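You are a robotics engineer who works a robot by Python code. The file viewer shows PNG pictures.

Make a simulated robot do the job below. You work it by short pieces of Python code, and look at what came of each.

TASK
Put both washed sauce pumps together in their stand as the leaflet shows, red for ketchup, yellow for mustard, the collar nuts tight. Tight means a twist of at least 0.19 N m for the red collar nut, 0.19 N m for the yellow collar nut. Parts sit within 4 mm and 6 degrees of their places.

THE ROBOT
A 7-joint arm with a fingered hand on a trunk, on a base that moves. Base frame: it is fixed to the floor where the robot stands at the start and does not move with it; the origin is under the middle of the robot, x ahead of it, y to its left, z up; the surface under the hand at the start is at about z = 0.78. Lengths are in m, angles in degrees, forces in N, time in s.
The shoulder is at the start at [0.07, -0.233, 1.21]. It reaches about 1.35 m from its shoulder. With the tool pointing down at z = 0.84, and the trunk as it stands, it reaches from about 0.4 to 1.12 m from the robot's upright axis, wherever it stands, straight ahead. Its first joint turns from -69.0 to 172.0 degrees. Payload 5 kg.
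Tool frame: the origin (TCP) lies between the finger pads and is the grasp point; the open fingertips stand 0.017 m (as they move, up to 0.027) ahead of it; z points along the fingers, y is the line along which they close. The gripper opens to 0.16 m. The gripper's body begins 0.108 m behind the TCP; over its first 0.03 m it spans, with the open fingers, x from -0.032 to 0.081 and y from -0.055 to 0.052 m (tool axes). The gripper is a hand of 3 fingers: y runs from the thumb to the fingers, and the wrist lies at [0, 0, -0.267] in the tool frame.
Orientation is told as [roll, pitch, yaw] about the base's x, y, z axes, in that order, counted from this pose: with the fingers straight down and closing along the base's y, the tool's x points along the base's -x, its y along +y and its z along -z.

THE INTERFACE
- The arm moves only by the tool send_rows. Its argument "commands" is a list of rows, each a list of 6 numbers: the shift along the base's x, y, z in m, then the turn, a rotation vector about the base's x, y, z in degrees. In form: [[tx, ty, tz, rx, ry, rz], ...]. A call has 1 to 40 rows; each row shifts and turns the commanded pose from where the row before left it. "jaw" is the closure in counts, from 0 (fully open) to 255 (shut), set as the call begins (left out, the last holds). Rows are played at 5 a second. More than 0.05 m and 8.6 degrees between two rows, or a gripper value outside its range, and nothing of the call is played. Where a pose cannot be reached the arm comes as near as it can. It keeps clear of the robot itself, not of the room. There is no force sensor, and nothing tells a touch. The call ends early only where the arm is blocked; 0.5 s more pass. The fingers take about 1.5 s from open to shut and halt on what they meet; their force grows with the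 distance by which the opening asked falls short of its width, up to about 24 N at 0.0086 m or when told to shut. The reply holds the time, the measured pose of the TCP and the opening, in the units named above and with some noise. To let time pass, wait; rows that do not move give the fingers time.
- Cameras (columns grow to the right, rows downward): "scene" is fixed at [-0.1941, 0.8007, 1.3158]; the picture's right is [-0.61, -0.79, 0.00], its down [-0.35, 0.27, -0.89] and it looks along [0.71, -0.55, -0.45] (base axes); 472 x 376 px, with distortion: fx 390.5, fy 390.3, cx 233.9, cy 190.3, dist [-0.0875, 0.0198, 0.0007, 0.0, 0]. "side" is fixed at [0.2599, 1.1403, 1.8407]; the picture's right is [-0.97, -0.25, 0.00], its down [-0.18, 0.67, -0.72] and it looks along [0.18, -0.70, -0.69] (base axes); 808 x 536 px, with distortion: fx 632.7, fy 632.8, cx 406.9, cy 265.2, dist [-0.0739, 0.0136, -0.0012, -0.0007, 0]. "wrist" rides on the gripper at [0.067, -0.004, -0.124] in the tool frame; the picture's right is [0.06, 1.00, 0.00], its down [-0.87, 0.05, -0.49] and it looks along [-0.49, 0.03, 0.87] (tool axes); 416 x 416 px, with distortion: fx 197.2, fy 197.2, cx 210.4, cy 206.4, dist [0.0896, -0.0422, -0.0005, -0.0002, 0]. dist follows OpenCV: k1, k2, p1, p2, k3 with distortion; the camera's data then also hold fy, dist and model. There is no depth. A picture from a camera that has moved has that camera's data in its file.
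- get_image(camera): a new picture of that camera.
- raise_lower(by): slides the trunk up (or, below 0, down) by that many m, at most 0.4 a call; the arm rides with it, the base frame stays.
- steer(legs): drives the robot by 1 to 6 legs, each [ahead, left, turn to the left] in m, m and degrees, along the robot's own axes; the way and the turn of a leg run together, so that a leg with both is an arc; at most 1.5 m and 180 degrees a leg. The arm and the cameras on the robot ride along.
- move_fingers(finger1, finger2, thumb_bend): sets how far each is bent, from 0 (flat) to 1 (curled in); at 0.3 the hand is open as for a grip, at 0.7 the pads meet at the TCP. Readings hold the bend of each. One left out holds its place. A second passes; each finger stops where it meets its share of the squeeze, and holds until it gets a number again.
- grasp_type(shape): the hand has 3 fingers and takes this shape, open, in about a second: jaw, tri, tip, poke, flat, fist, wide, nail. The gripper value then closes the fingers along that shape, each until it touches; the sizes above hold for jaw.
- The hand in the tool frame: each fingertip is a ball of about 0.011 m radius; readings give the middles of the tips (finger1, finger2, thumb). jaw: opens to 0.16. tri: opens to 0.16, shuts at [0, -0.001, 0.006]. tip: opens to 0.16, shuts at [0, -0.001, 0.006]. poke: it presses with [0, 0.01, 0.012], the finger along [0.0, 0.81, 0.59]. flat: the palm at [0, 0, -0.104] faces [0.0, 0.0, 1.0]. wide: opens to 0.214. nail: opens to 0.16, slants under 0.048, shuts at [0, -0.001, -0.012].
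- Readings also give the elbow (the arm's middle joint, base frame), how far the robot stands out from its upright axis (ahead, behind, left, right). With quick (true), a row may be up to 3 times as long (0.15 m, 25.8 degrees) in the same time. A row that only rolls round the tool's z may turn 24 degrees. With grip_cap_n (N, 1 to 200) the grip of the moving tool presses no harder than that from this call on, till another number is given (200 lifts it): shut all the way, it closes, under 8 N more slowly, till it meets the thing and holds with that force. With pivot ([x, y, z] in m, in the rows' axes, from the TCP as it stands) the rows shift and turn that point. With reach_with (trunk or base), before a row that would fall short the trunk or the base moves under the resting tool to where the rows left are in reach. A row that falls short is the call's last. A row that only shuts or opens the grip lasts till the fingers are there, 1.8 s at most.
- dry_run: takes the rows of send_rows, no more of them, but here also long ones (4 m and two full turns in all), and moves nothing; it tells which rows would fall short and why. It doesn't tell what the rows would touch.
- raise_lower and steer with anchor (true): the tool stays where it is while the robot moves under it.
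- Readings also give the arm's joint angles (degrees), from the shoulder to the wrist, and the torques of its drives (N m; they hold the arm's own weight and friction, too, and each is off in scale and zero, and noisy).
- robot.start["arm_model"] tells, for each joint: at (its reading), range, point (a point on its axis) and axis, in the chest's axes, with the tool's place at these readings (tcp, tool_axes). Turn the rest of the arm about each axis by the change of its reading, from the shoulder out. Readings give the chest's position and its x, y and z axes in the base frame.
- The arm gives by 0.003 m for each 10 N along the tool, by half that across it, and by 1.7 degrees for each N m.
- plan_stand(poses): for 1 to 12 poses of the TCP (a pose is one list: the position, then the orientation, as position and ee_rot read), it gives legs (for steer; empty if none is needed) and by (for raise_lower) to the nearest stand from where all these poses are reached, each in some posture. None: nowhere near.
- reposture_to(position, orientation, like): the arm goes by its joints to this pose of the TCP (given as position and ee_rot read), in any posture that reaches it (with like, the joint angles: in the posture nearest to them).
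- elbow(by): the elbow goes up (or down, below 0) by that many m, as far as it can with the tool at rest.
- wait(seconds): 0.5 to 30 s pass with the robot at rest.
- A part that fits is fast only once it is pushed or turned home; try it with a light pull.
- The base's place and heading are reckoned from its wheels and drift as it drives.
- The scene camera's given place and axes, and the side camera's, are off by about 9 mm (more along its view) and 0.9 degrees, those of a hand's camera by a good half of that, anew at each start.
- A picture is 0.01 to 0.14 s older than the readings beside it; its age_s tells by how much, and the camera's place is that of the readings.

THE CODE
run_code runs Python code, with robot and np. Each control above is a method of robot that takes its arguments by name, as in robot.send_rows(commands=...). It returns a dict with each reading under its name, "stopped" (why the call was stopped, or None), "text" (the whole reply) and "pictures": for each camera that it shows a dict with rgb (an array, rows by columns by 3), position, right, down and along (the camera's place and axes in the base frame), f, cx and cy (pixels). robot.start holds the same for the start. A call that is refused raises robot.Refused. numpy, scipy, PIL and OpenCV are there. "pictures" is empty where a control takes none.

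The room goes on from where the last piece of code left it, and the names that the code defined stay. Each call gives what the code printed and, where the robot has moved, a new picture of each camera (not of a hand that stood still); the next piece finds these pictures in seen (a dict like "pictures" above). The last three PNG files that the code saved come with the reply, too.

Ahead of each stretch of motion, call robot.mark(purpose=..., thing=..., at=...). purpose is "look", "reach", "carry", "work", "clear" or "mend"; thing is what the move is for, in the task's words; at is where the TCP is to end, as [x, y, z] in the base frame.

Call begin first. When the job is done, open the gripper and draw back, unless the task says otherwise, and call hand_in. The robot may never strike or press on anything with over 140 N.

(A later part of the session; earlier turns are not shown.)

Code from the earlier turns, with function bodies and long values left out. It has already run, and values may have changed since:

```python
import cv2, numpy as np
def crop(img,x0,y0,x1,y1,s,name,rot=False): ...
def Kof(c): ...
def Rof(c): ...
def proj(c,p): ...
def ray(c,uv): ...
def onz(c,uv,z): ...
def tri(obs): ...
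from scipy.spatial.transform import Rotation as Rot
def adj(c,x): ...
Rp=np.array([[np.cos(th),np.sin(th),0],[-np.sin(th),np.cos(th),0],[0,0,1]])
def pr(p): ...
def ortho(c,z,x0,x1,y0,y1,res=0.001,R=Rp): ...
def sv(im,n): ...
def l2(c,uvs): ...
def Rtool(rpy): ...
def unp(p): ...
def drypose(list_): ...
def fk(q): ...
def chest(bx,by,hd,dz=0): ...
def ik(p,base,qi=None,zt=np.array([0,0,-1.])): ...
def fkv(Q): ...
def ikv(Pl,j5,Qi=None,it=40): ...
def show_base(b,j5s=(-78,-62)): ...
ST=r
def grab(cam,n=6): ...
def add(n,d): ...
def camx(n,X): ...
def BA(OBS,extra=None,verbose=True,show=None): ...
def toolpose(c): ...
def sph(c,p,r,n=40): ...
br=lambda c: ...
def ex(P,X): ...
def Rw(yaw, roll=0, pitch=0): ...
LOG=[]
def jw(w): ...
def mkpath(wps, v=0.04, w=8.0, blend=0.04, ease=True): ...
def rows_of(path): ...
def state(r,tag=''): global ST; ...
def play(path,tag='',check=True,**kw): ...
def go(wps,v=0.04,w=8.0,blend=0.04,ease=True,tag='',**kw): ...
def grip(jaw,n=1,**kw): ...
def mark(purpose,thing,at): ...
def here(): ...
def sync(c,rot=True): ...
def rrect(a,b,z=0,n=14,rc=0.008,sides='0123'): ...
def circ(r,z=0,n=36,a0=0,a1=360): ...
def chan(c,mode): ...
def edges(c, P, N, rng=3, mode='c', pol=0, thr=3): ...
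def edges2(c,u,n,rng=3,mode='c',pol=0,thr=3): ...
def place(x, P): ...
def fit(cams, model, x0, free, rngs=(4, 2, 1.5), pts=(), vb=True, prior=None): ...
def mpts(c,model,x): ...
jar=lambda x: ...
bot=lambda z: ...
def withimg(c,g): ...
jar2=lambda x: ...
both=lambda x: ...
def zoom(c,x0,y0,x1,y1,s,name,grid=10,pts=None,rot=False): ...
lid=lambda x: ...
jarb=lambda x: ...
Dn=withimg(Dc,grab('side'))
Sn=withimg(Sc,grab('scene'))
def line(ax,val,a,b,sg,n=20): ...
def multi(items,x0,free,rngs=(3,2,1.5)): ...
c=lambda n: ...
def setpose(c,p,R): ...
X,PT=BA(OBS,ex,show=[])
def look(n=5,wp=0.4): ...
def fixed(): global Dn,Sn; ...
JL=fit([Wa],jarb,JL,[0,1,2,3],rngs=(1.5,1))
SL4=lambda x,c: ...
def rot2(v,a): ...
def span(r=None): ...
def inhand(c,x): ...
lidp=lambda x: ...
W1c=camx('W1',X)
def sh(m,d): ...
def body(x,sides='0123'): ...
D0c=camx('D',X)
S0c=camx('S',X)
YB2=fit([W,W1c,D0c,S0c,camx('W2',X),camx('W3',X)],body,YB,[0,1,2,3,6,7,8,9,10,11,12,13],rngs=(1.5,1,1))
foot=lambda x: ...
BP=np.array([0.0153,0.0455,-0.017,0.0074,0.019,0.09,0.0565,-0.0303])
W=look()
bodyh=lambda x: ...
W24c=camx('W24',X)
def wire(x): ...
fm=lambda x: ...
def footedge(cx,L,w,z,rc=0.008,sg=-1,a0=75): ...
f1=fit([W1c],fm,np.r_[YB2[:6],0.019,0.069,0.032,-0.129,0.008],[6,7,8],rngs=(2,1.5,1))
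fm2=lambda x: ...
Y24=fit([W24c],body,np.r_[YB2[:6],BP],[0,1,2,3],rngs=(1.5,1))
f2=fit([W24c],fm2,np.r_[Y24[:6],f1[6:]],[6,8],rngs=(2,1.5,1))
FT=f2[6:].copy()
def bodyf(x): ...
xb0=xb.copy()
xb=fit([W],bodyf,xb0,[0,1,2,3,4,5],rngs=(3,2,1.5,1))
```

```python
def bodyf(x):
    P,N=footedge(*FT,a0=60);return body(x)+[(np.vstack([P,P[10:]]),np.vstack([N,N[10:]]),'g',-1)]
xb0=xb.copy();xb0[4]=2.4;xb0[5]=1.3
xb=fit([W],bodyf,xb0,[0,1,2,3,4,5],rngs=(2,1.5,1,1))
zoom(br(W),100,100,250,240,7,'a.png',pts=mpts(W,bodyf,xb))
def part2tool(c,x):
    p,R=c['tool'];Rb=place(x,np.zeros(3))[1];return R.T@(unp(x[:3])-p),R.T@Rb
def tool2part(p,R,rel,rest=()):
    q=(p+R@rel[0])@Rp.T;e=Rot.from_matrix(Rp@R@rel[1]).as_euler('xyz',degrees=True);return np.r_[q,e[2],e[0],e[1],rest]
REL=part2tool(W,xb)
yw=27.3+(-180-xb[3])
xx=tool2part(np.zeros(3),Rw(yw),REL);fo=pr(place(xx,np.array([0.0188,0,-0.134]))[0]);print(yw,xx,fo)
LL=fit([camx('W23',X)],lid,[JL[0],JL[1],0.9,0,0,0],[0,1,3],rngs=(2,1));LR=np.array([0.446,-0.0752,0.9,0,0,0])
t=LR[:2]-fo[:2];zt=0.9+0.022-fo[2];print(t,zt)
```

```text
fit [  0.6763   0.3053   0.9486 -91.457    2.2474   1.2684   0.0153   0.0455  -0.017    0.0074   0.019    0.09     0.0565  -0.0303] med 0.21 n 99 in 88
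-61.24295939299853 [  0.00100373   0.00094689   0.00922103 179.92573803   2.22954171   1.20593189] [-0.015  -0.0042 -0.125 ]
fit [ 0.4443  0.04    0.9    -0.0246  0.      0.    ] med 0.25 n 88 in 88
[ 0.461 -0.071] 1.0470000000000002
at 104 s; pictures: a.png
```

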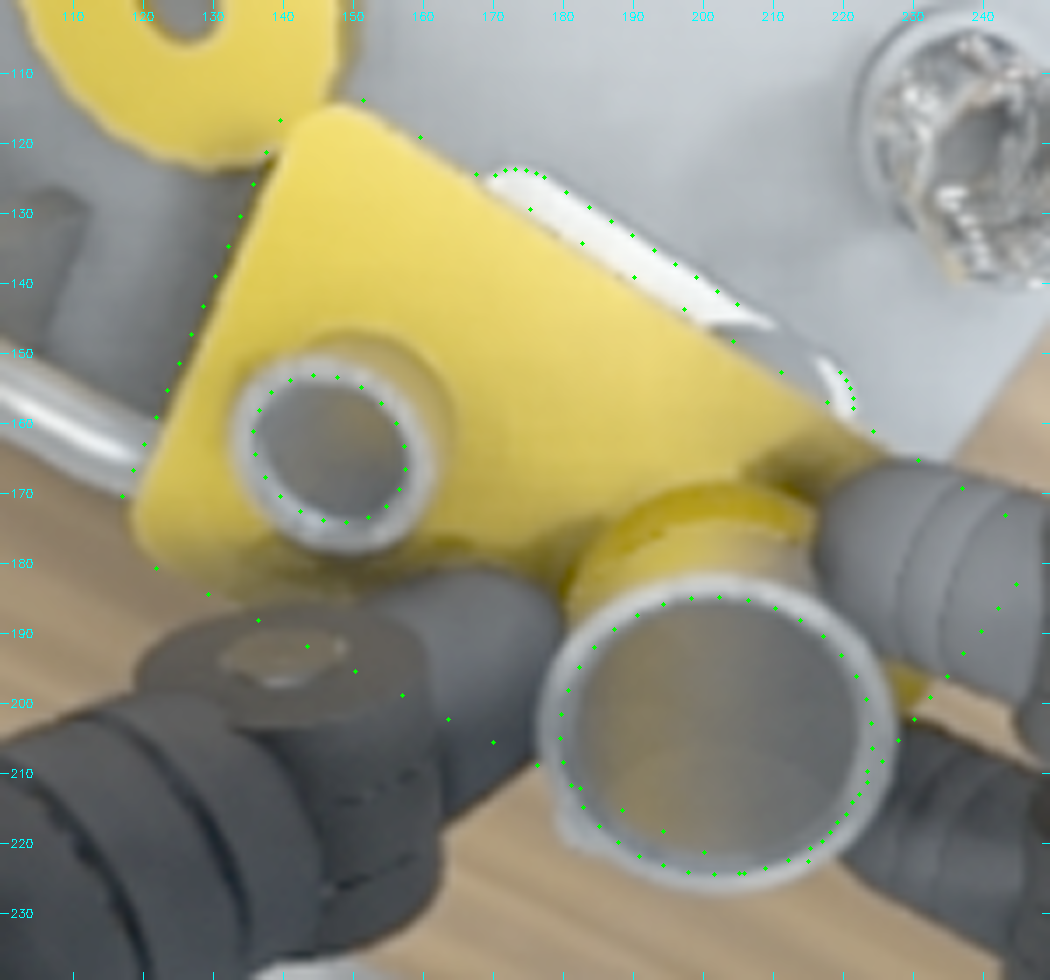

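```python
go([[0.672,0.302,1.05,22],[0.56,0.13,1.075,-25],[t[0]+0.003,t[1]+0.01,1.068,yw+2],[*t,1.042,yw]],v=0.032,w=6,blend=0.05);print(span(),ST['fingertips'])
W=look();fixed()
xb=fit([W],bodyf,tool2part(*W['tool'],REL,BP),[0,1,2,3,4,5],rngs=(2,1.5,1,1))
print('foot',pr(place(xb,np.array([0.0188,0,-0.134]))[0]))
slot=lambda x:[(*rrect(0.076,0.038,rc=0.0,n=12),'c',0)]
zoom(W,100,80,280,250,6,'a.png',pts=np.vstack([mpts(W,bodyf,xb),mpts(W,lid,LR),mpts(W,lid,LL)]))
sv(np.hstack([zoom(br(Dn),410,150,490,240,8,None,pts=np.vstack([proj(Dn,wire(xb)),mpts(Dn,slot,LR)])),zoom(br(Sn),285,85,360,175,8,None,pts=np.vstack([proj(Sn,wire(xb)),mpts(Sn,slot,LR)]))]),'b.png')
```

```text
t=108.5 pos'=[ 0.4602 -0.0701  1.041 ] yaw'=-61.2 err=[-0.8  0.9 -1. ] rot=[-0.18  0.13  0.14] w=0.0269 q=[112.7, 51.1, -120.6, 128.1, -71.8, 3.3, 125.3] elb'=[ 0.23 -0.41  1.54] tq=[38.95, -8.81, 17.61, 2.08, 0.39, 0.84, 0.79] 
0.0468 [[0.0147, 0.0191, 0.0056], [-0.0153, 0.0233, 0.0059], [-0.0001, -0.0256, 0.0041]]
W26 tool [ 0.4607 -0.071   1.0415] cam-cmd [-0.2 -0.8 -0.5]
fit [   0.4628   -0.0717    1.0485 -179.581     1.8303    0.9986    0.0153    0.0455   -0.017     0.0074    0.019     0.09      0.0565   -0.0303] med 0.25 n 87 in 78
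foot [ 0.4464 -0.0761  0.9143]
at 108 s; pictures: scene, wrist, side, a.png, b.png
```

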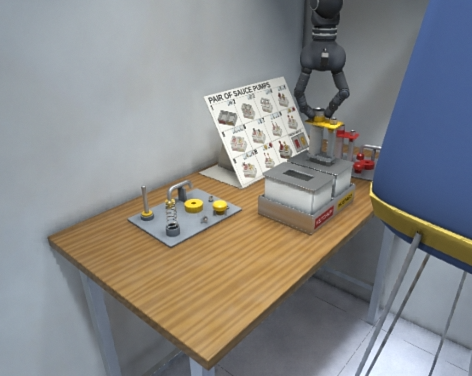

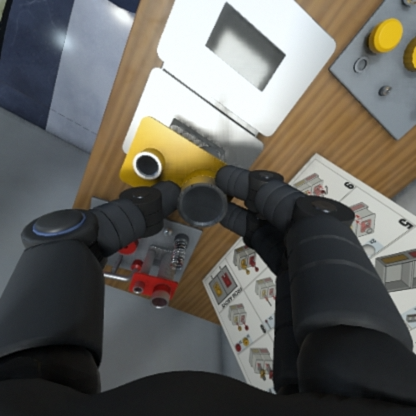

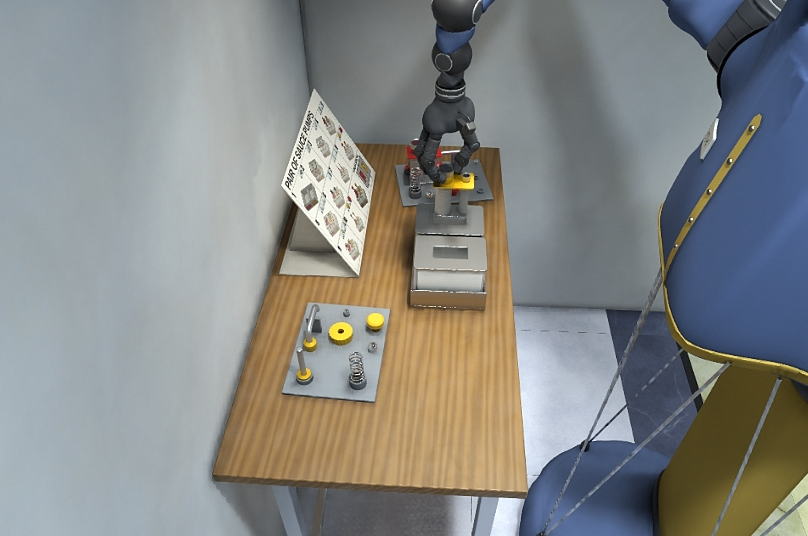

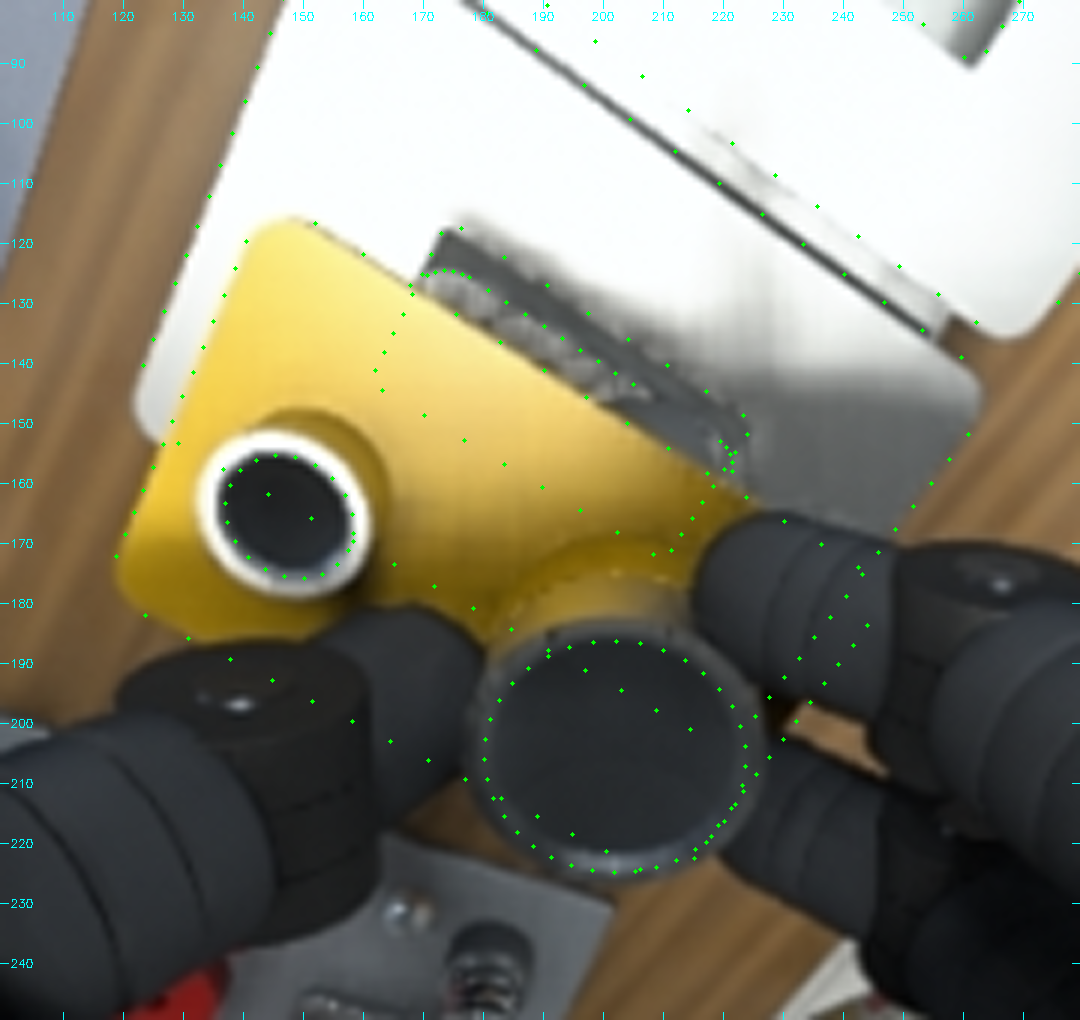

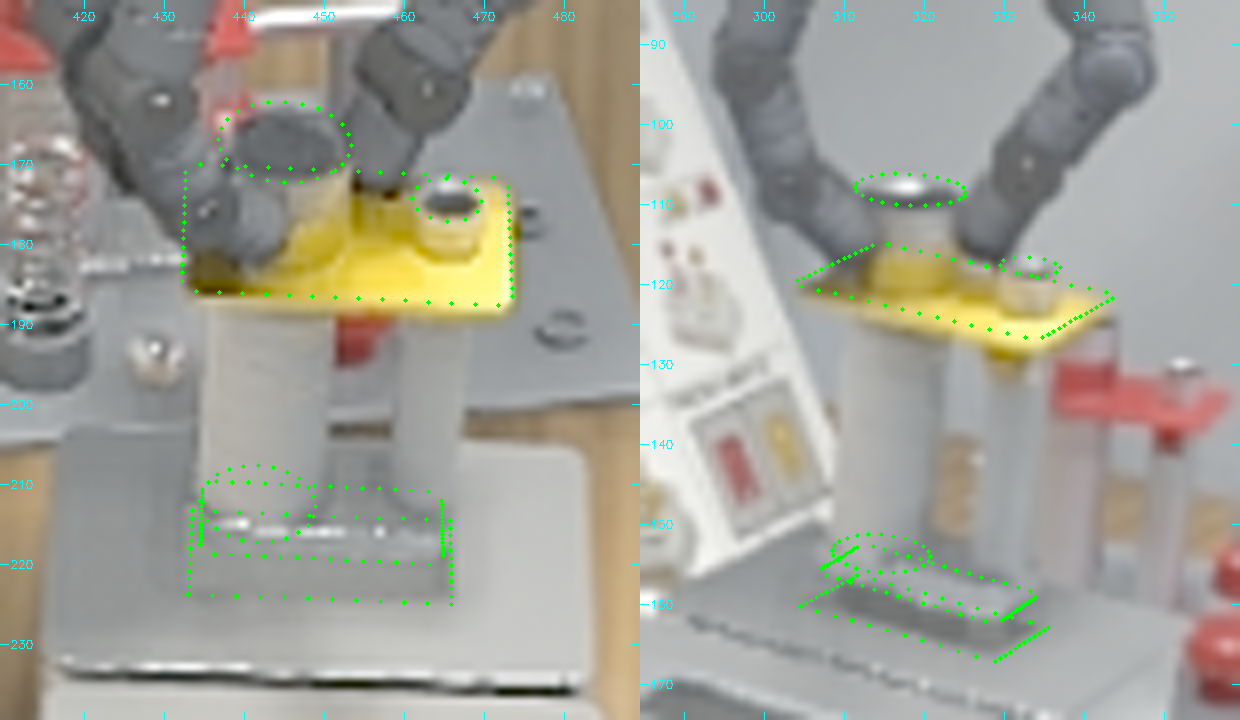

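```python
h=here();dl=np.array([0.0020,-0.0036])
def along(dz): return [*(h[:2]+dl*np.clip((dz-0.014)/0.101,0,1)),h[2]-dz,h[3]-0.3]
r=go([along(0.014),along(0.034)],v=0.006,blend=0.002)
assert LOG[-1][1][2]<2.5 and span()>0.044
r=go([along(0.108)],v=0.014)
W=look()
xb=fit([W],body,tool2part(*W['tool'],REL,BP),[0,1,2,3,4,5],rngs=(3,1.5,1,1))
fixed()
sv(np.hstack([zoom(br(Dn),410,170,490,250,8,None),zoom(br(Sn),285,110,360,190,8,None)]),'b.png')
```

```text
t=110.4 pos'=[ 0.4609 -0.0714  1.0076] yaw'=-61.5 err=[-0.4  0.3 -0.4] rot=[-0.01  0.22  0.04] w=0.0272 q=[109.6, 50.8, -121.8, 126.9, -69.9, 0.1, 124.9] elb'=[ 0.24 -0.4   1.52] tq=[39.21, -6.92, 17.54, 2.67, 0.51, 0.97, 0.76] 
 t=112.2 pos'=[ 0.4615 -0.0731  0.9323] yaw'=-61.5 err=[-1.3  1.3 -1.7] rot=[-0.01  0.22  0.04] w=0.0272 q=[103.4, 49.5, -124.5, 123.9, -65.2, -6.0, 122.6] elb'=[ 0.26 -0.4   1.48] tq=[40.84, -4.43, 17.16, 5.35, 0.42, 1.09, 0.82] 
W27 tool [ 0.4622 -0.0735  0.9332] cam-cmd [-0.8  1.4 -0.9]
fit [  0.4634  -0.0749   0.9369 180.7839   0.8913   1.519    0.0153   0.0455  -0.017    0.0074   0.019    0.09     0.0565  -0.0303] med 0.27 n 73 in 67
at 112 s; pictures: scene, wrist, side, b.png
```

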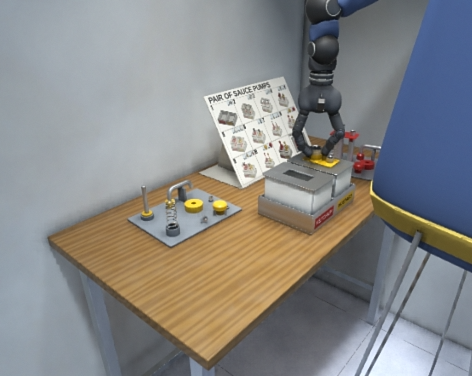

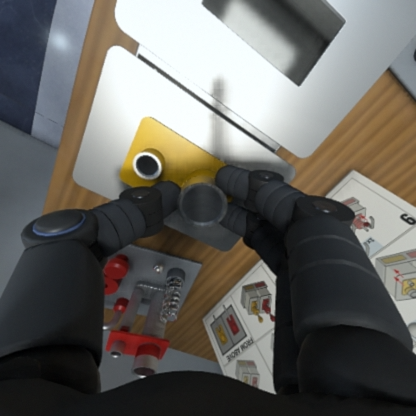

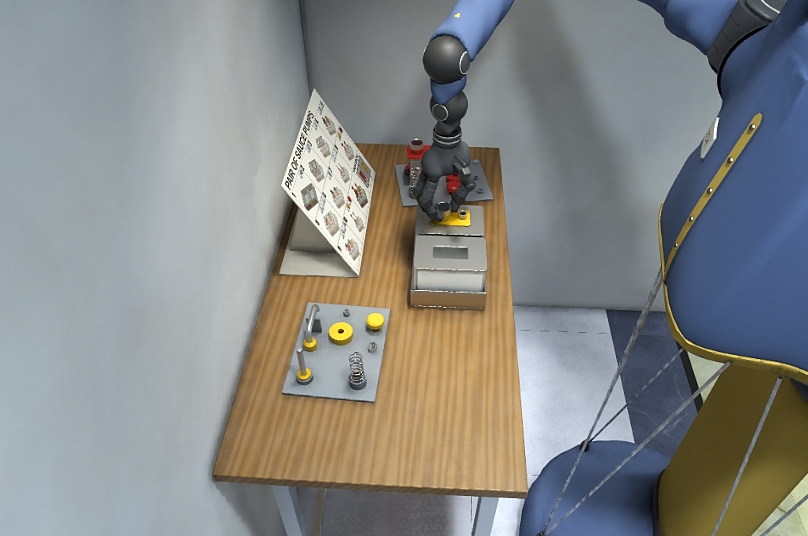

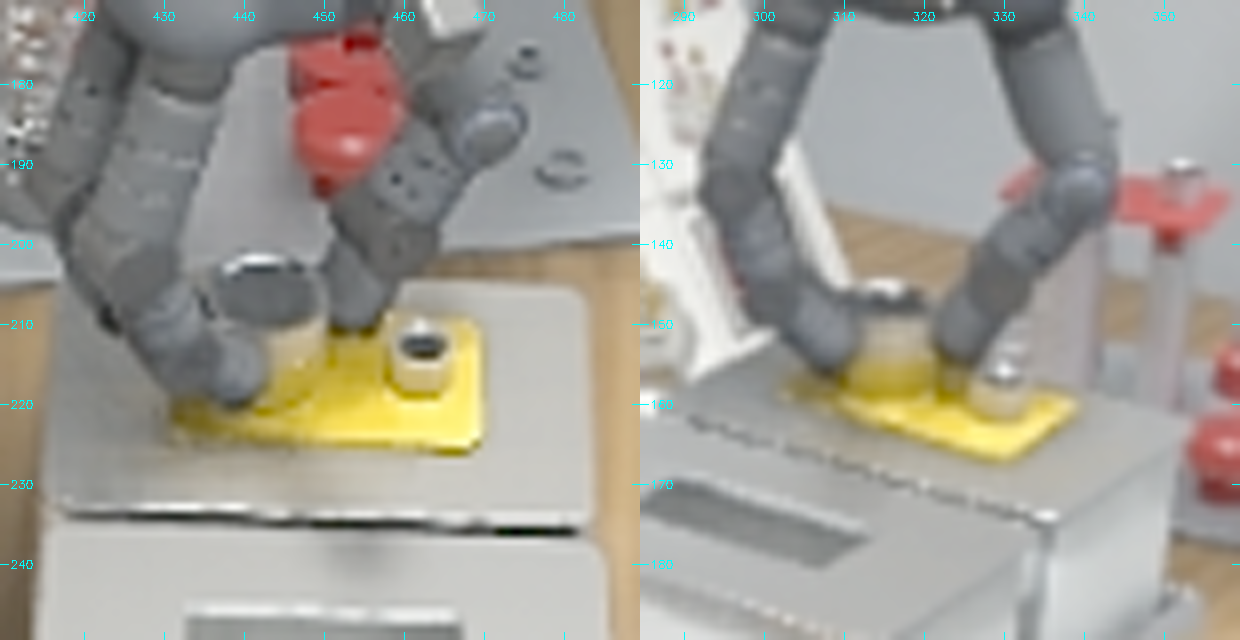

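```python
h=here()
go([[h[0]+0.001,h[1]-0.0003,h[2]-0.005,h[3]-0.4]],v=0.003)
h=here();mark('clear','yellow pump body',[h[0],h[1],0.98])
grip(jw(0.052))
go([[h[0],h[1],0.975,h[3]]],v=0.025)
W=look();WY=W
YB=fit([W],body,np.r_[0.465,-0.0753,0.9335,180,0,0,BP],[0,1,2,3],rngs=(3,1.5,1,1))
LR2=fit([W],lid,LR,[0,1,3],rngs=(2,1.5,1))
zoom(W,100,60,300,240,6,'b.png',pts=np.vstack([mpts(W,body,YB),mpts(W,lid,LR2)]))
RB=fit([camx('D',X),camx('S',X)],body,np.r_[pr(PT['rcyl']),195,0,0,BP],[0,1,3],rngs=(1.5,1))
mark('reach','red pump body',[RB[0],RB[1],0.917])
go([[0.53,-0.34,0.985,-48],[RB[0],RB[1],0.962,RB[3]-240]],jaw=jw(0.06),blend=0.03)
W=look()
RB=fit([W],body,RB,[0,1,2,3],rngs=(3,1.5,1))
zoom(W,0,0,416,300,3,'a.png',grid=20,pts=np.vstack([mpts(W,bodyf,RB),proj(W,list(PT.values()))]))
```

```text
t=113.2 pos'=[ 0.4642 -0.0741  0.9298] yaw'=-61.9 err=[0.3 0.6 0.8] rot=[0.08 0.27 0.44] w=0.0271 q=[103.0, 49.5, -124.5, 123.4, -65.0, -6.1, 122.1] elb'=[ 0.26 -0.4   1.48] tq=[39.4, -5.1, 17.29, 4.32, 0.54, 0.96, 0.81] 
grip t=114.7 pos'=[ 0.4642 -0.0739  0.9297] yaw'=-61.9 err=[0.4 0.8 0.7] rot=[-0.05  0.31  0.44] w=0.0527 q=[103.0, 49.5, -124.5, 123.4, -65.0, -6.2, 122.1] elb'=[ 0.26 -0.4   1.48] tq=[38.75, -4.85, 16.14, 5.49, 0.49, 1.24, 0.81] 
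   tips [[0.015, 0.0367, 0.0061], [-0.0146, 0.0358, 0.006], [-0.0002, -0.0376, 0.005]] [0.57, 0.57, 0.57]
 t=116.0 pos'=[ 0.4647 -0.0732  0.9742] yaw'=-61.9 err=[ 0.8  1.4 -0.8] rot=[0.08 0.27 0.44] w=0.0517 q=[106.6, 50.3, -123.1, 125.3, -67.7, -2.8, 123.5] elb'=[ 0.25 -0.4   1.5 ] tq=[37.72, -5.68, 16.67, 3.86, 0.35, 1.02, 0.76] 
W28 tool [ 0.4638 -0.0742  0.9741] cam-cmd [-1.1  0.1 -2. ]
fit [  0.4657  -0.0758   0.9364 180.6414   0.       0.       0.0153   0.0455  -0.017    0.0074   0.019    0.09     0.0565  -0.0303] med 0.27 n 88 in 72
fit [ 0.4472 -0.0758  0.9    -0.2442  0.      0.    ] med 0.12 n 46 in 42
fit [  0.5353  -0.3601   0.9226 191.3848   0.       0.       0.0153   0.0455  -0.017    0.0074   0.019    0.09     0.0565  -0.0303] med 0.26 n 213 in 191
 t=118.4 pos'=[ 0.5344 -0.3599  0.9629] yaw'=-48.6 err=[-0.9  0.2  0.9] rot=[-0.12  0.29  0.32] w=0.0591 q=[108.6, 62.7, -126.7, 98.2, -69.3, 5.1, 72.5] elb'=[ 0.15 -0.46  1.48] tq=[36.92, -10.6, 18.07, 1.47, 0.55, 0.98, 0.77] 
W29 tool [ 0.5347 -0.3599  0.9626] cam-cmd [-1.1  0.3  1.1]
fit [  0.5365  -0.3627   0.922  191.2142   0.       0.       0.0153   0.0455  -0.017    0.0074   0.019    0.09     0.0565  -0.0303] med 0.33 n 91 in 76
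at 118 s; pictures: scene, wrist, side, b.png, a.png
```

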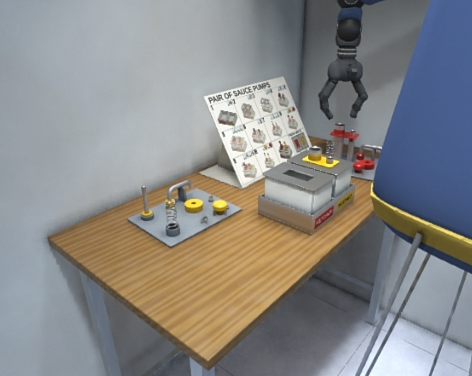

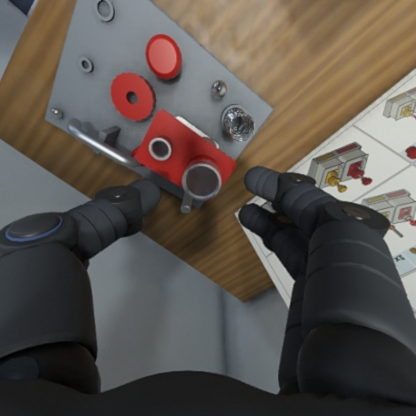

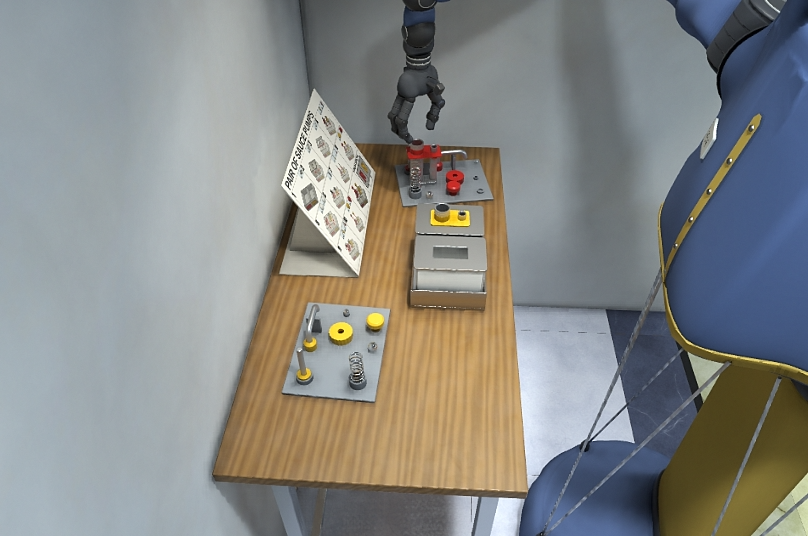

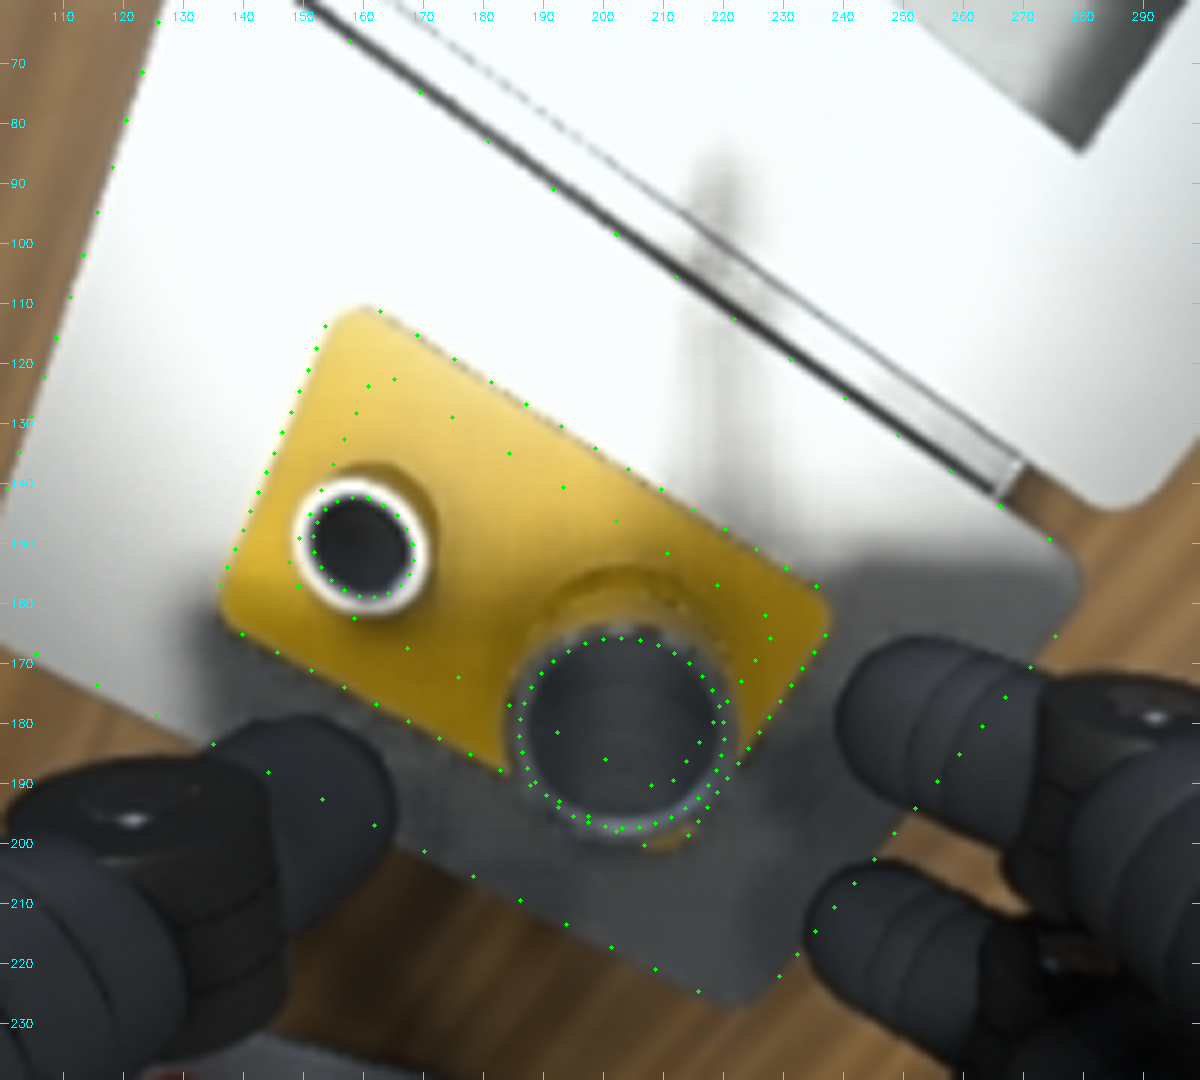

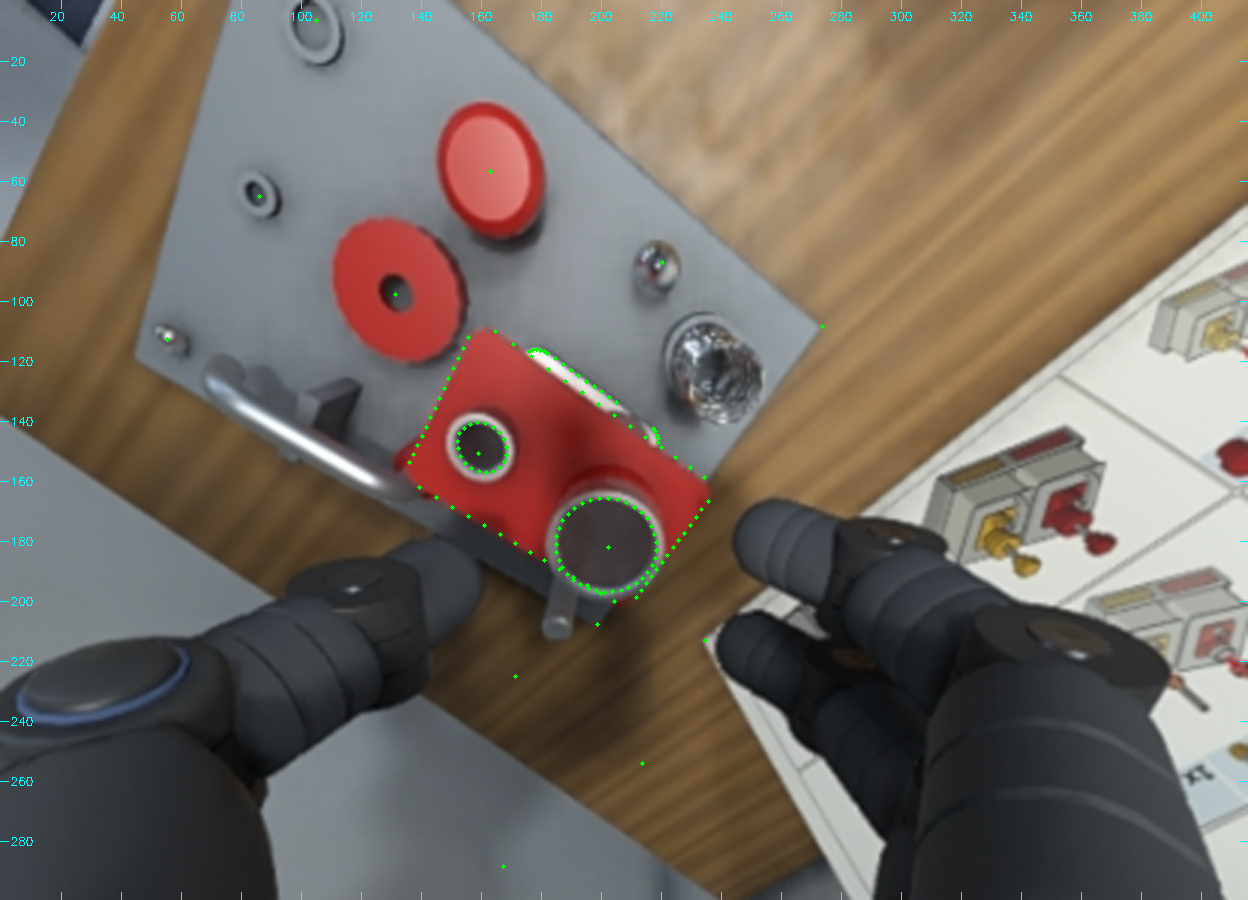

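```python
add('W29',{'rcyl':tuple(proj(W,unp(RB[:3]))[0]),'rnut':(131.7,97.2),'rtA':(273.3,108),'rbs':(85.8,64),'lf2':(234,213),'rrod':(185.3,208.8),'rtD':(44.5,118.2)});add('W6',{'rrod':(68.8,10.3)})
yw0=RB[3]-240
go([[RB[0]+0.0002,RB[1]-0.0002,0.9165,yw0]],v=0.015)
r=grip(255,grip_cap_n=24)
mark('carry','red pump body',[LL[0]+0.019,LL[1],0.93])
go([[RB[0]+0.0002,RB[1]-0.0002,0.94,yw0]],v=0.012);print(span(),ST['fingertips'])
W=look()
xb=fit([W],bodyf,tool2part(*W['tool'],REL,BP),[0,1,2,3,4,5],rngs=(4,2,1.5,1));print(inhand(W,xb))
zoom(W,100,100,250,240,7,'a.png',pts=mpts(W,bodyf,xb))
```

```text
t=119.9 pos'=[ 0.5366 -0.363   0.9158] yaw'=-48.8 err=[-0.1 -0.1 -0.7] rot=[ 0.14 -0.01 -0.01] w=0.0591 q=[101.6, 62.8, -123.0, 95.8, -66.9, 2.9, 71.3] elb'=[ 0.15 -0.46  1.45] tq=[37.31, -7.3, 18.34, 2.02, 0.56, 0.85, 0.89] 
grip t=122.2 pos'=[ 0.5378 -0.3626  0.9147] yaw'=-48.8 err=[ 1.1  0.2 -1.8] rot=[ 0.14 -0.01 -0.01] w=0.0278 q=[101.6, 62.7, -123.0, 95.7, -66.9, 2.9, 71.3] elb'=[ 0.16 -0.46  1.44] tq=[39.11, -6.89, 19.4, 1.78, 0.37, 1.04, 0.9] 
   tips [[0.0146, 0.0199, 0.0049], [-0.0146, 0.0212, 0.0059], [0.0002, -0.0263, 0.005]] [0.66, 0.64, 0.62]
 t=123.4 pos'=[ 0.5359 -0.3636  0.9395] yaw'=-48.8 err=[-0.7 -0.7 -0.5] rot=[-0.06  0.22 -0.01] w=0.027 q=[103.3, 63.2, -122.1, 96.5, -69.5, 3.3, 71.5] elb'=[ 0.15 -0.46  1.46] tq=[38.95, -8.51, 19.83, 1.87, 0.4, 1.01, 0.83] 
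0.047049999999999995 [[0.015, 0.0203, 0.0062], [-0.0146, 0.0212, 0.0059], [0.0002, -0.0263, 0.005]]
W30 tool [ 0.5365 -0.3633  0.9395] cam-cmd [ 0.  -0.7 -1.1]
fit [   0.5379   -0.3637    0.9436 -167.2372    1.5018    0.3872    0.0153    0.0455   -0.017     0.0074    0.019     0.09      0.0565   -0.0303] med 0.19 n 106 in 102
[-1.2  0.8 -4.1]
at 123 s; pictures: scene, wrist, side, a.png
```

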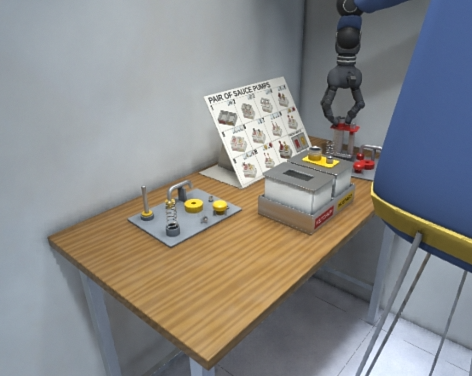

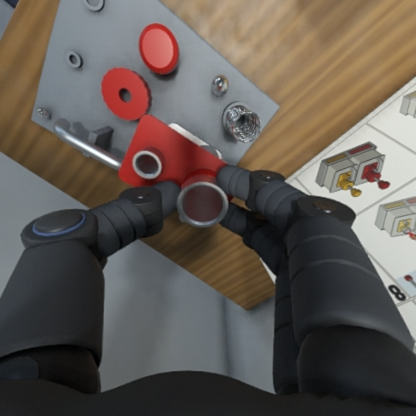

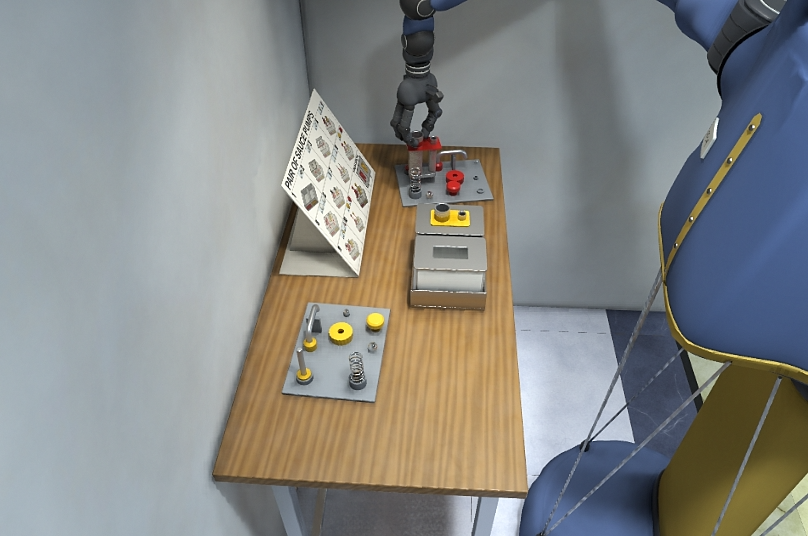

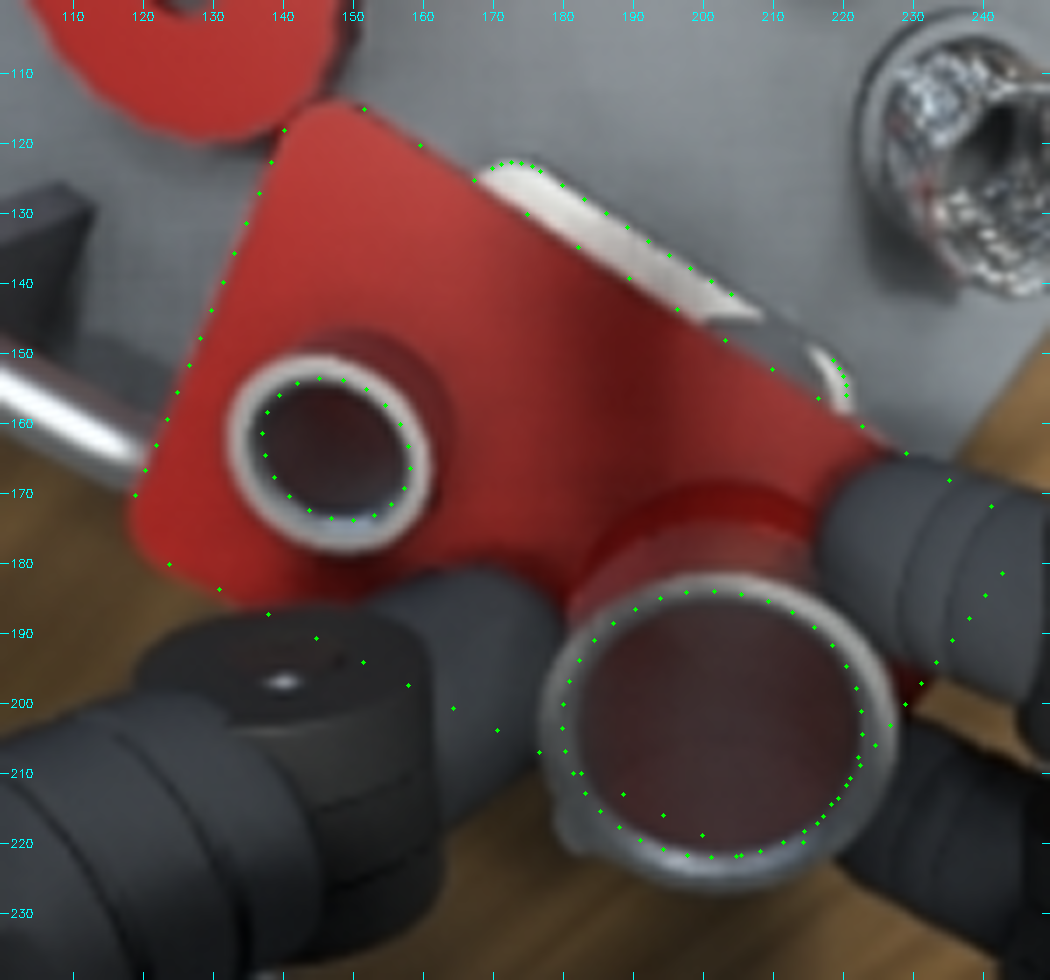

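```python
REL=part2tool(W,xb)
yw=yw0+(-180-xb[3])
xx=tool2part(np.zeros(3),Rw(yw),REL);fo=pr(place(xx,np.array([0.0188,0,-0.134]))[0]);print(yw,xx,fo)
LL[:2]=(LL[:2]+JL[:2])/2
t=LL[:2]-fo[:2]
go([[0.535,-0.355,1.09,yw0],[0.48,-0.1,1.1,yw+4],[t[0]+0.002,t[1]-0.005,1.09,yw],[*t,0.915-fo[2],yw]],v=0.032,w=6,blend=0.05);print(span(),ST['fingertips'])
W=look();fixed()
xb=fit([W],bodyf,tool2part(*W['tool'],REL,BP),[0,1,2,3,4,5],rngs=(1.5,1,1))
fp=pr(place(xb,np.array([0.0188,0,-0.134]))[0]);print('foot',fp)
LL2=fit([W],lambda x:[(*rrect(0.16,0.108,rc=0.012,sides='012'),'c',0),(*rrect(0.076,0.038,rc=0.003,n=8,sides='2'),'c',0)],LL,[0,1,3],rngs=(2,1.5,1))
zoom(W,100,80,280,250,6,'a.png',pts=np.vstack([mpts(W,bodyf,xb),mpts(W,lid,LL2)]))
sv(np.hstack([zoom(br(Dn),410,180,490,270,8,None,pts=np.vstack([proj(Dn,wire(xb)),mpts(Dn,slot,LL2)])),zoom(br(Sn),260,100,335,190,8,None,pts=np.vstack([proj(Sn,wire(xb)),mpts(Sn,slot,LL2)]))]),'b.png')
```

```text
-61.54866227434846 [   0.00132131   -0.00066831    0.00407031 -179.93945857    1.52113676    0.52095527] [-0.0163 -0.0042 -0.13  ]
 t=128.4 pos'=[0.4605 0.0461 1.0443] yaw'=-61.5 err=[ 0.3  1.6 -0.7] rot=[-0.14  0.04 -0.05] w=0.027 q=[110.8, 39.0, -116.9, 130.6, -69.8, 3.5, 140.4] elb'=[ 0.33 -0.33  1.56] tq=[41.99, -4.7, 17.21, 1.83, 0.51, 0.88, 0.8] 
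0.047049999999999995 [[0.015, 0.0203, 0.0062], [-0.0146, 0.0212, 0.0059], [0.0002, -0.0263, 0.005]]
W31 tool [0.4603 0.0451 1.0445] cam-cmd [ 0.1  0.3 -1. ]
fit [   0.462     0.0442    1.0482 -179.3172    1.8313    0.3445    0.0153    0.0455   -0.017     0.0074    0.019     0.09      0.0565   -0.0303] med 0.23 n 101 in 92
foot [0.444  0.0397 0.9142]
fit [0.4447 0.04   0.9    0.0684 0.     0.    ] med 0.22 n 44 in 42
at 128 s; pictures: scene, wrist, side, a.png, b.png
```

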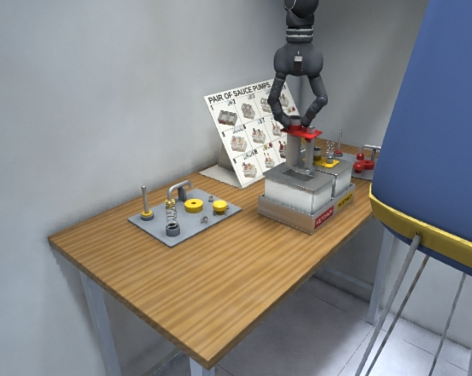

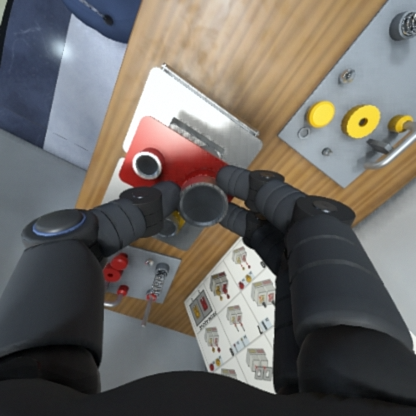

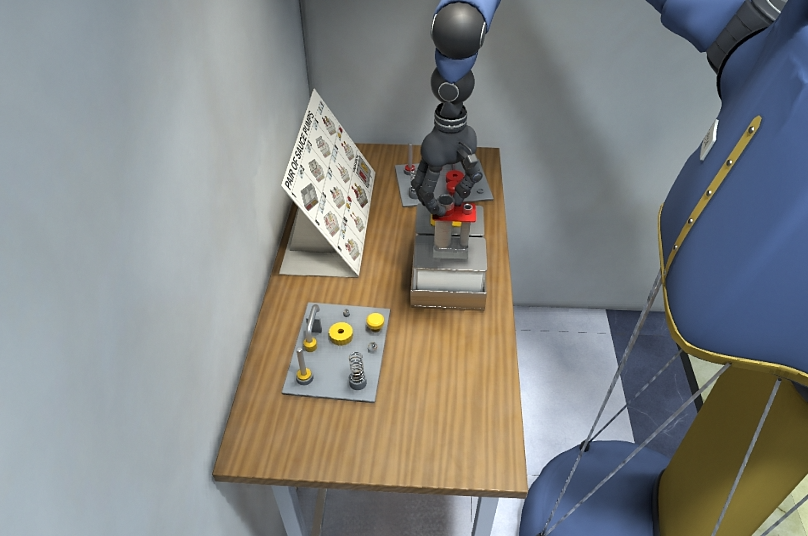

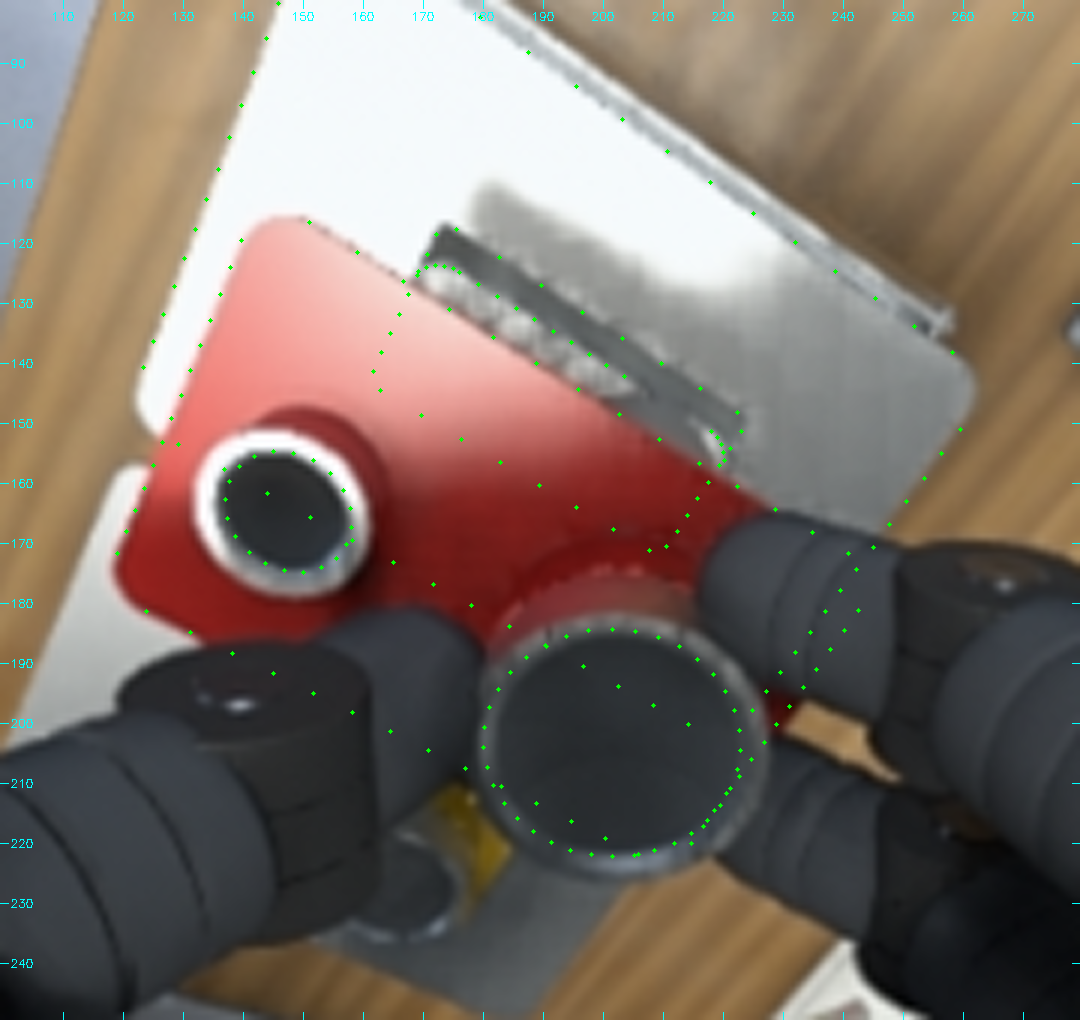

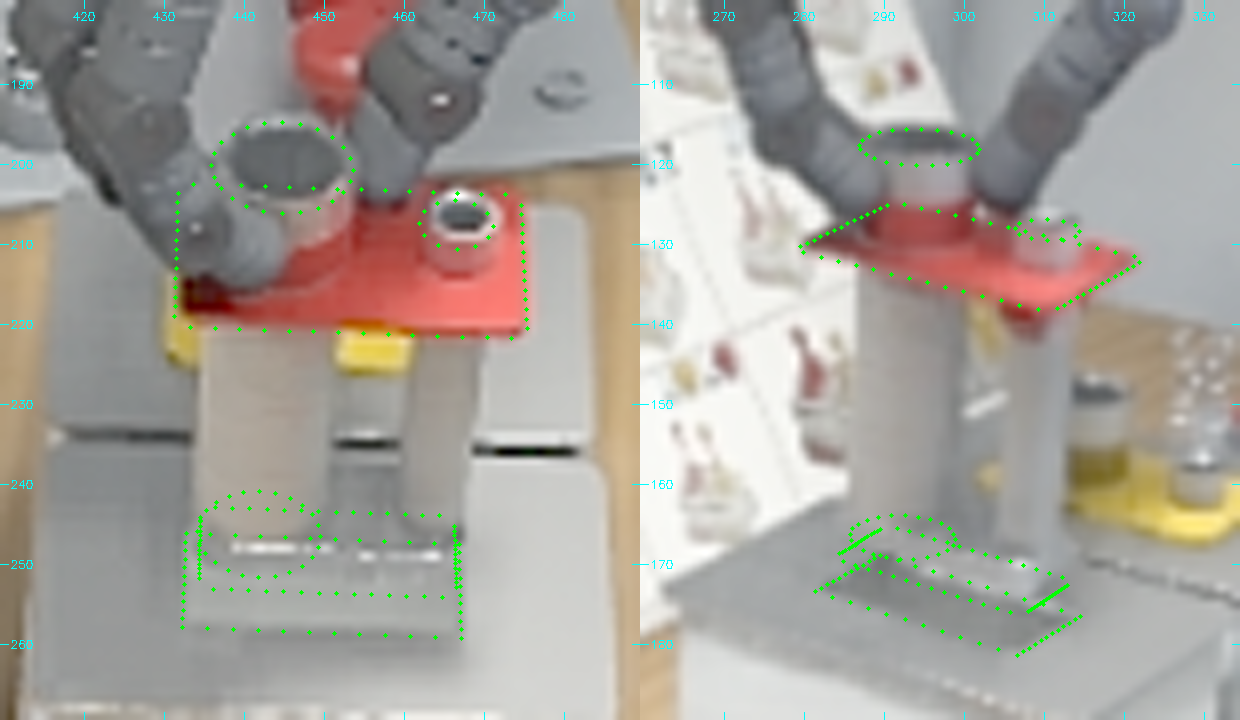

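```python
h=here();h[:2]+=[0.0004,0.0002];dl=np.array([0.0012,-0.0042])
def along(dz): return [*(h[:2]+dl*np.clip((dz-0.016)/0.099,0,1)),h[2]-dz,h[3]-0.6]
r=go([along(0.014),along(0.036)],v=0.006,blend=0.002)
assert LOG[-1][1][2]<2.5 and span()>0.044
r=go([along(0.108)],v=0.014)
assert LOG[-1][1][2]<2.5 and span()>0.044
r=go([along(h[2]-0.929)],v=0.003)
h=here();mark('clear','red pump body',[h[0],h[1],0.98])
grip(jw(0.052))
go([[h[0],h[1],0.975,h[3]]],v=0.025)
W=look();WR=W;fixed()
RB=fit([W],body,np.r_[0.4637,0.04,0.9355,180,0,0,BP],[0,1,2,3],rngs=(3,1.5,1,1))
LL2=fit([W],lid,LL,[0,1,3],rngs=(2,1.5,1))
zoom(W,100,60,300,280,5,'b.png',pts=np.vstack([mpts(W,body,RB),mpts(W,lid,LL2),mpts(W,body,YB)]))
sv(np.hstack([zoom(br(Dn),410,190,490,280,8,None,pts=np.vstack([mpts(Dn,body,RB),mpts(Dn,body,YB)])),zoom(br(Sn),265,120,345,210,8,None,pts=np.vstack([mpts(Sn,body,RB),mpts(Sn,body,YB)]))]),'c.png')
```

```text
t=130.5 pos'=[0.461  0.0443 1.0077] yaw'=-62.1 err=[ 0.2  0.4 -1.3] rot=[0.04 0.14 0.15] w=0.0269 q=[107.4, 38.6, -118.3, 129.5, -68.5, -0.4, 139.9] elb'=[ 0.34 -0.32  1.53] tq=[42.63, -3.19, 17.7, 3.2, 0.54, 0.99, 0.77] 
 t=132.2 pos'=[0.4618 0.0397 0.9361] yaw'=-62.1 err=[ 0.2 -1.1 -0.9] rot=[0.04 0.14 0.15] w=0.0269 q=[101.3, 37.8, -121.1, 126.3, -65.4, -6.8, 137.1] elb'=[ 0.36 -0.33  1.48] tq=[43.36, -1.55, 16.98, 4.75, 0.58, 0.91, 0.76] 
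 t=133.5 pos'=[0.4628 0.0409 0.9281] yaw'=-62.1 err=[ 1.   0.3 -0.9] rot=[0.13 0.18 0.15] w=0.0271 q=[100.4, 37.8, -121.3, 125.9, -65.1, -7.5, 136.6] elb'=[ 0.35 -0.32  1.48] tq=[42.77, -1.29, 16.29, 4.76, 0.24, 0.85, 0.72] 
grip t=134.6 pos'=[0.4609 0.04   0.9279] yaw'=-62.1 err=[-0.9 -0.5 -1.1] rot=[0.04 0.14 0.15] w=0.0526 q=[100.4, 37.8, -121.3, 125.9, -65.2, -7.5, 136.6] elb'=[ 0.35 -0.32  1.48] tq=[42.37, -2.43, 16.28, 5.42, 0.44, 0.99, 0.84] 
   tips [[0.0147, 0.0381, 0.0063], [-0.0154, 0.0359, 0.0058], [0.0004, -0.0387, 0.005]] [0.57, 0.57, 0.57]
 t=135.8 pos'=[0.4627 0.0402 0.9735] yaw'=-62.1 err=[ 1.  -0.4 -1.5] rot=[0.04 0.14 0.15] w=0.0527 q=[104.5, 38.5, -119.6, 128.0, -67.2, -3.4, 138.3] elb'=[ 0.34 -0.33  1.5 ] tq=[40.87, -3.63, 16.4, 3.7, 0.41, 0.99, 0.85] 
W32 tool [0.4622 0.0404 0.974 ] cam-cmd [ 0.4 -0.3 -1.8]
fit [  0.4627   0.0391   0.9324 180.571    0.       0.       0.0153   0.0455  -0.017    0.0074   0.019    0.09     0.0565  -0.0303] med 0.23 n 100 in 83
fit [ 0.4446  0.0393  0.9    -0.1817  0.      0.    ] med 0.2 n 51 in 44
at 136 s; pictures: scene, wrist, side, b.png, c.png
```

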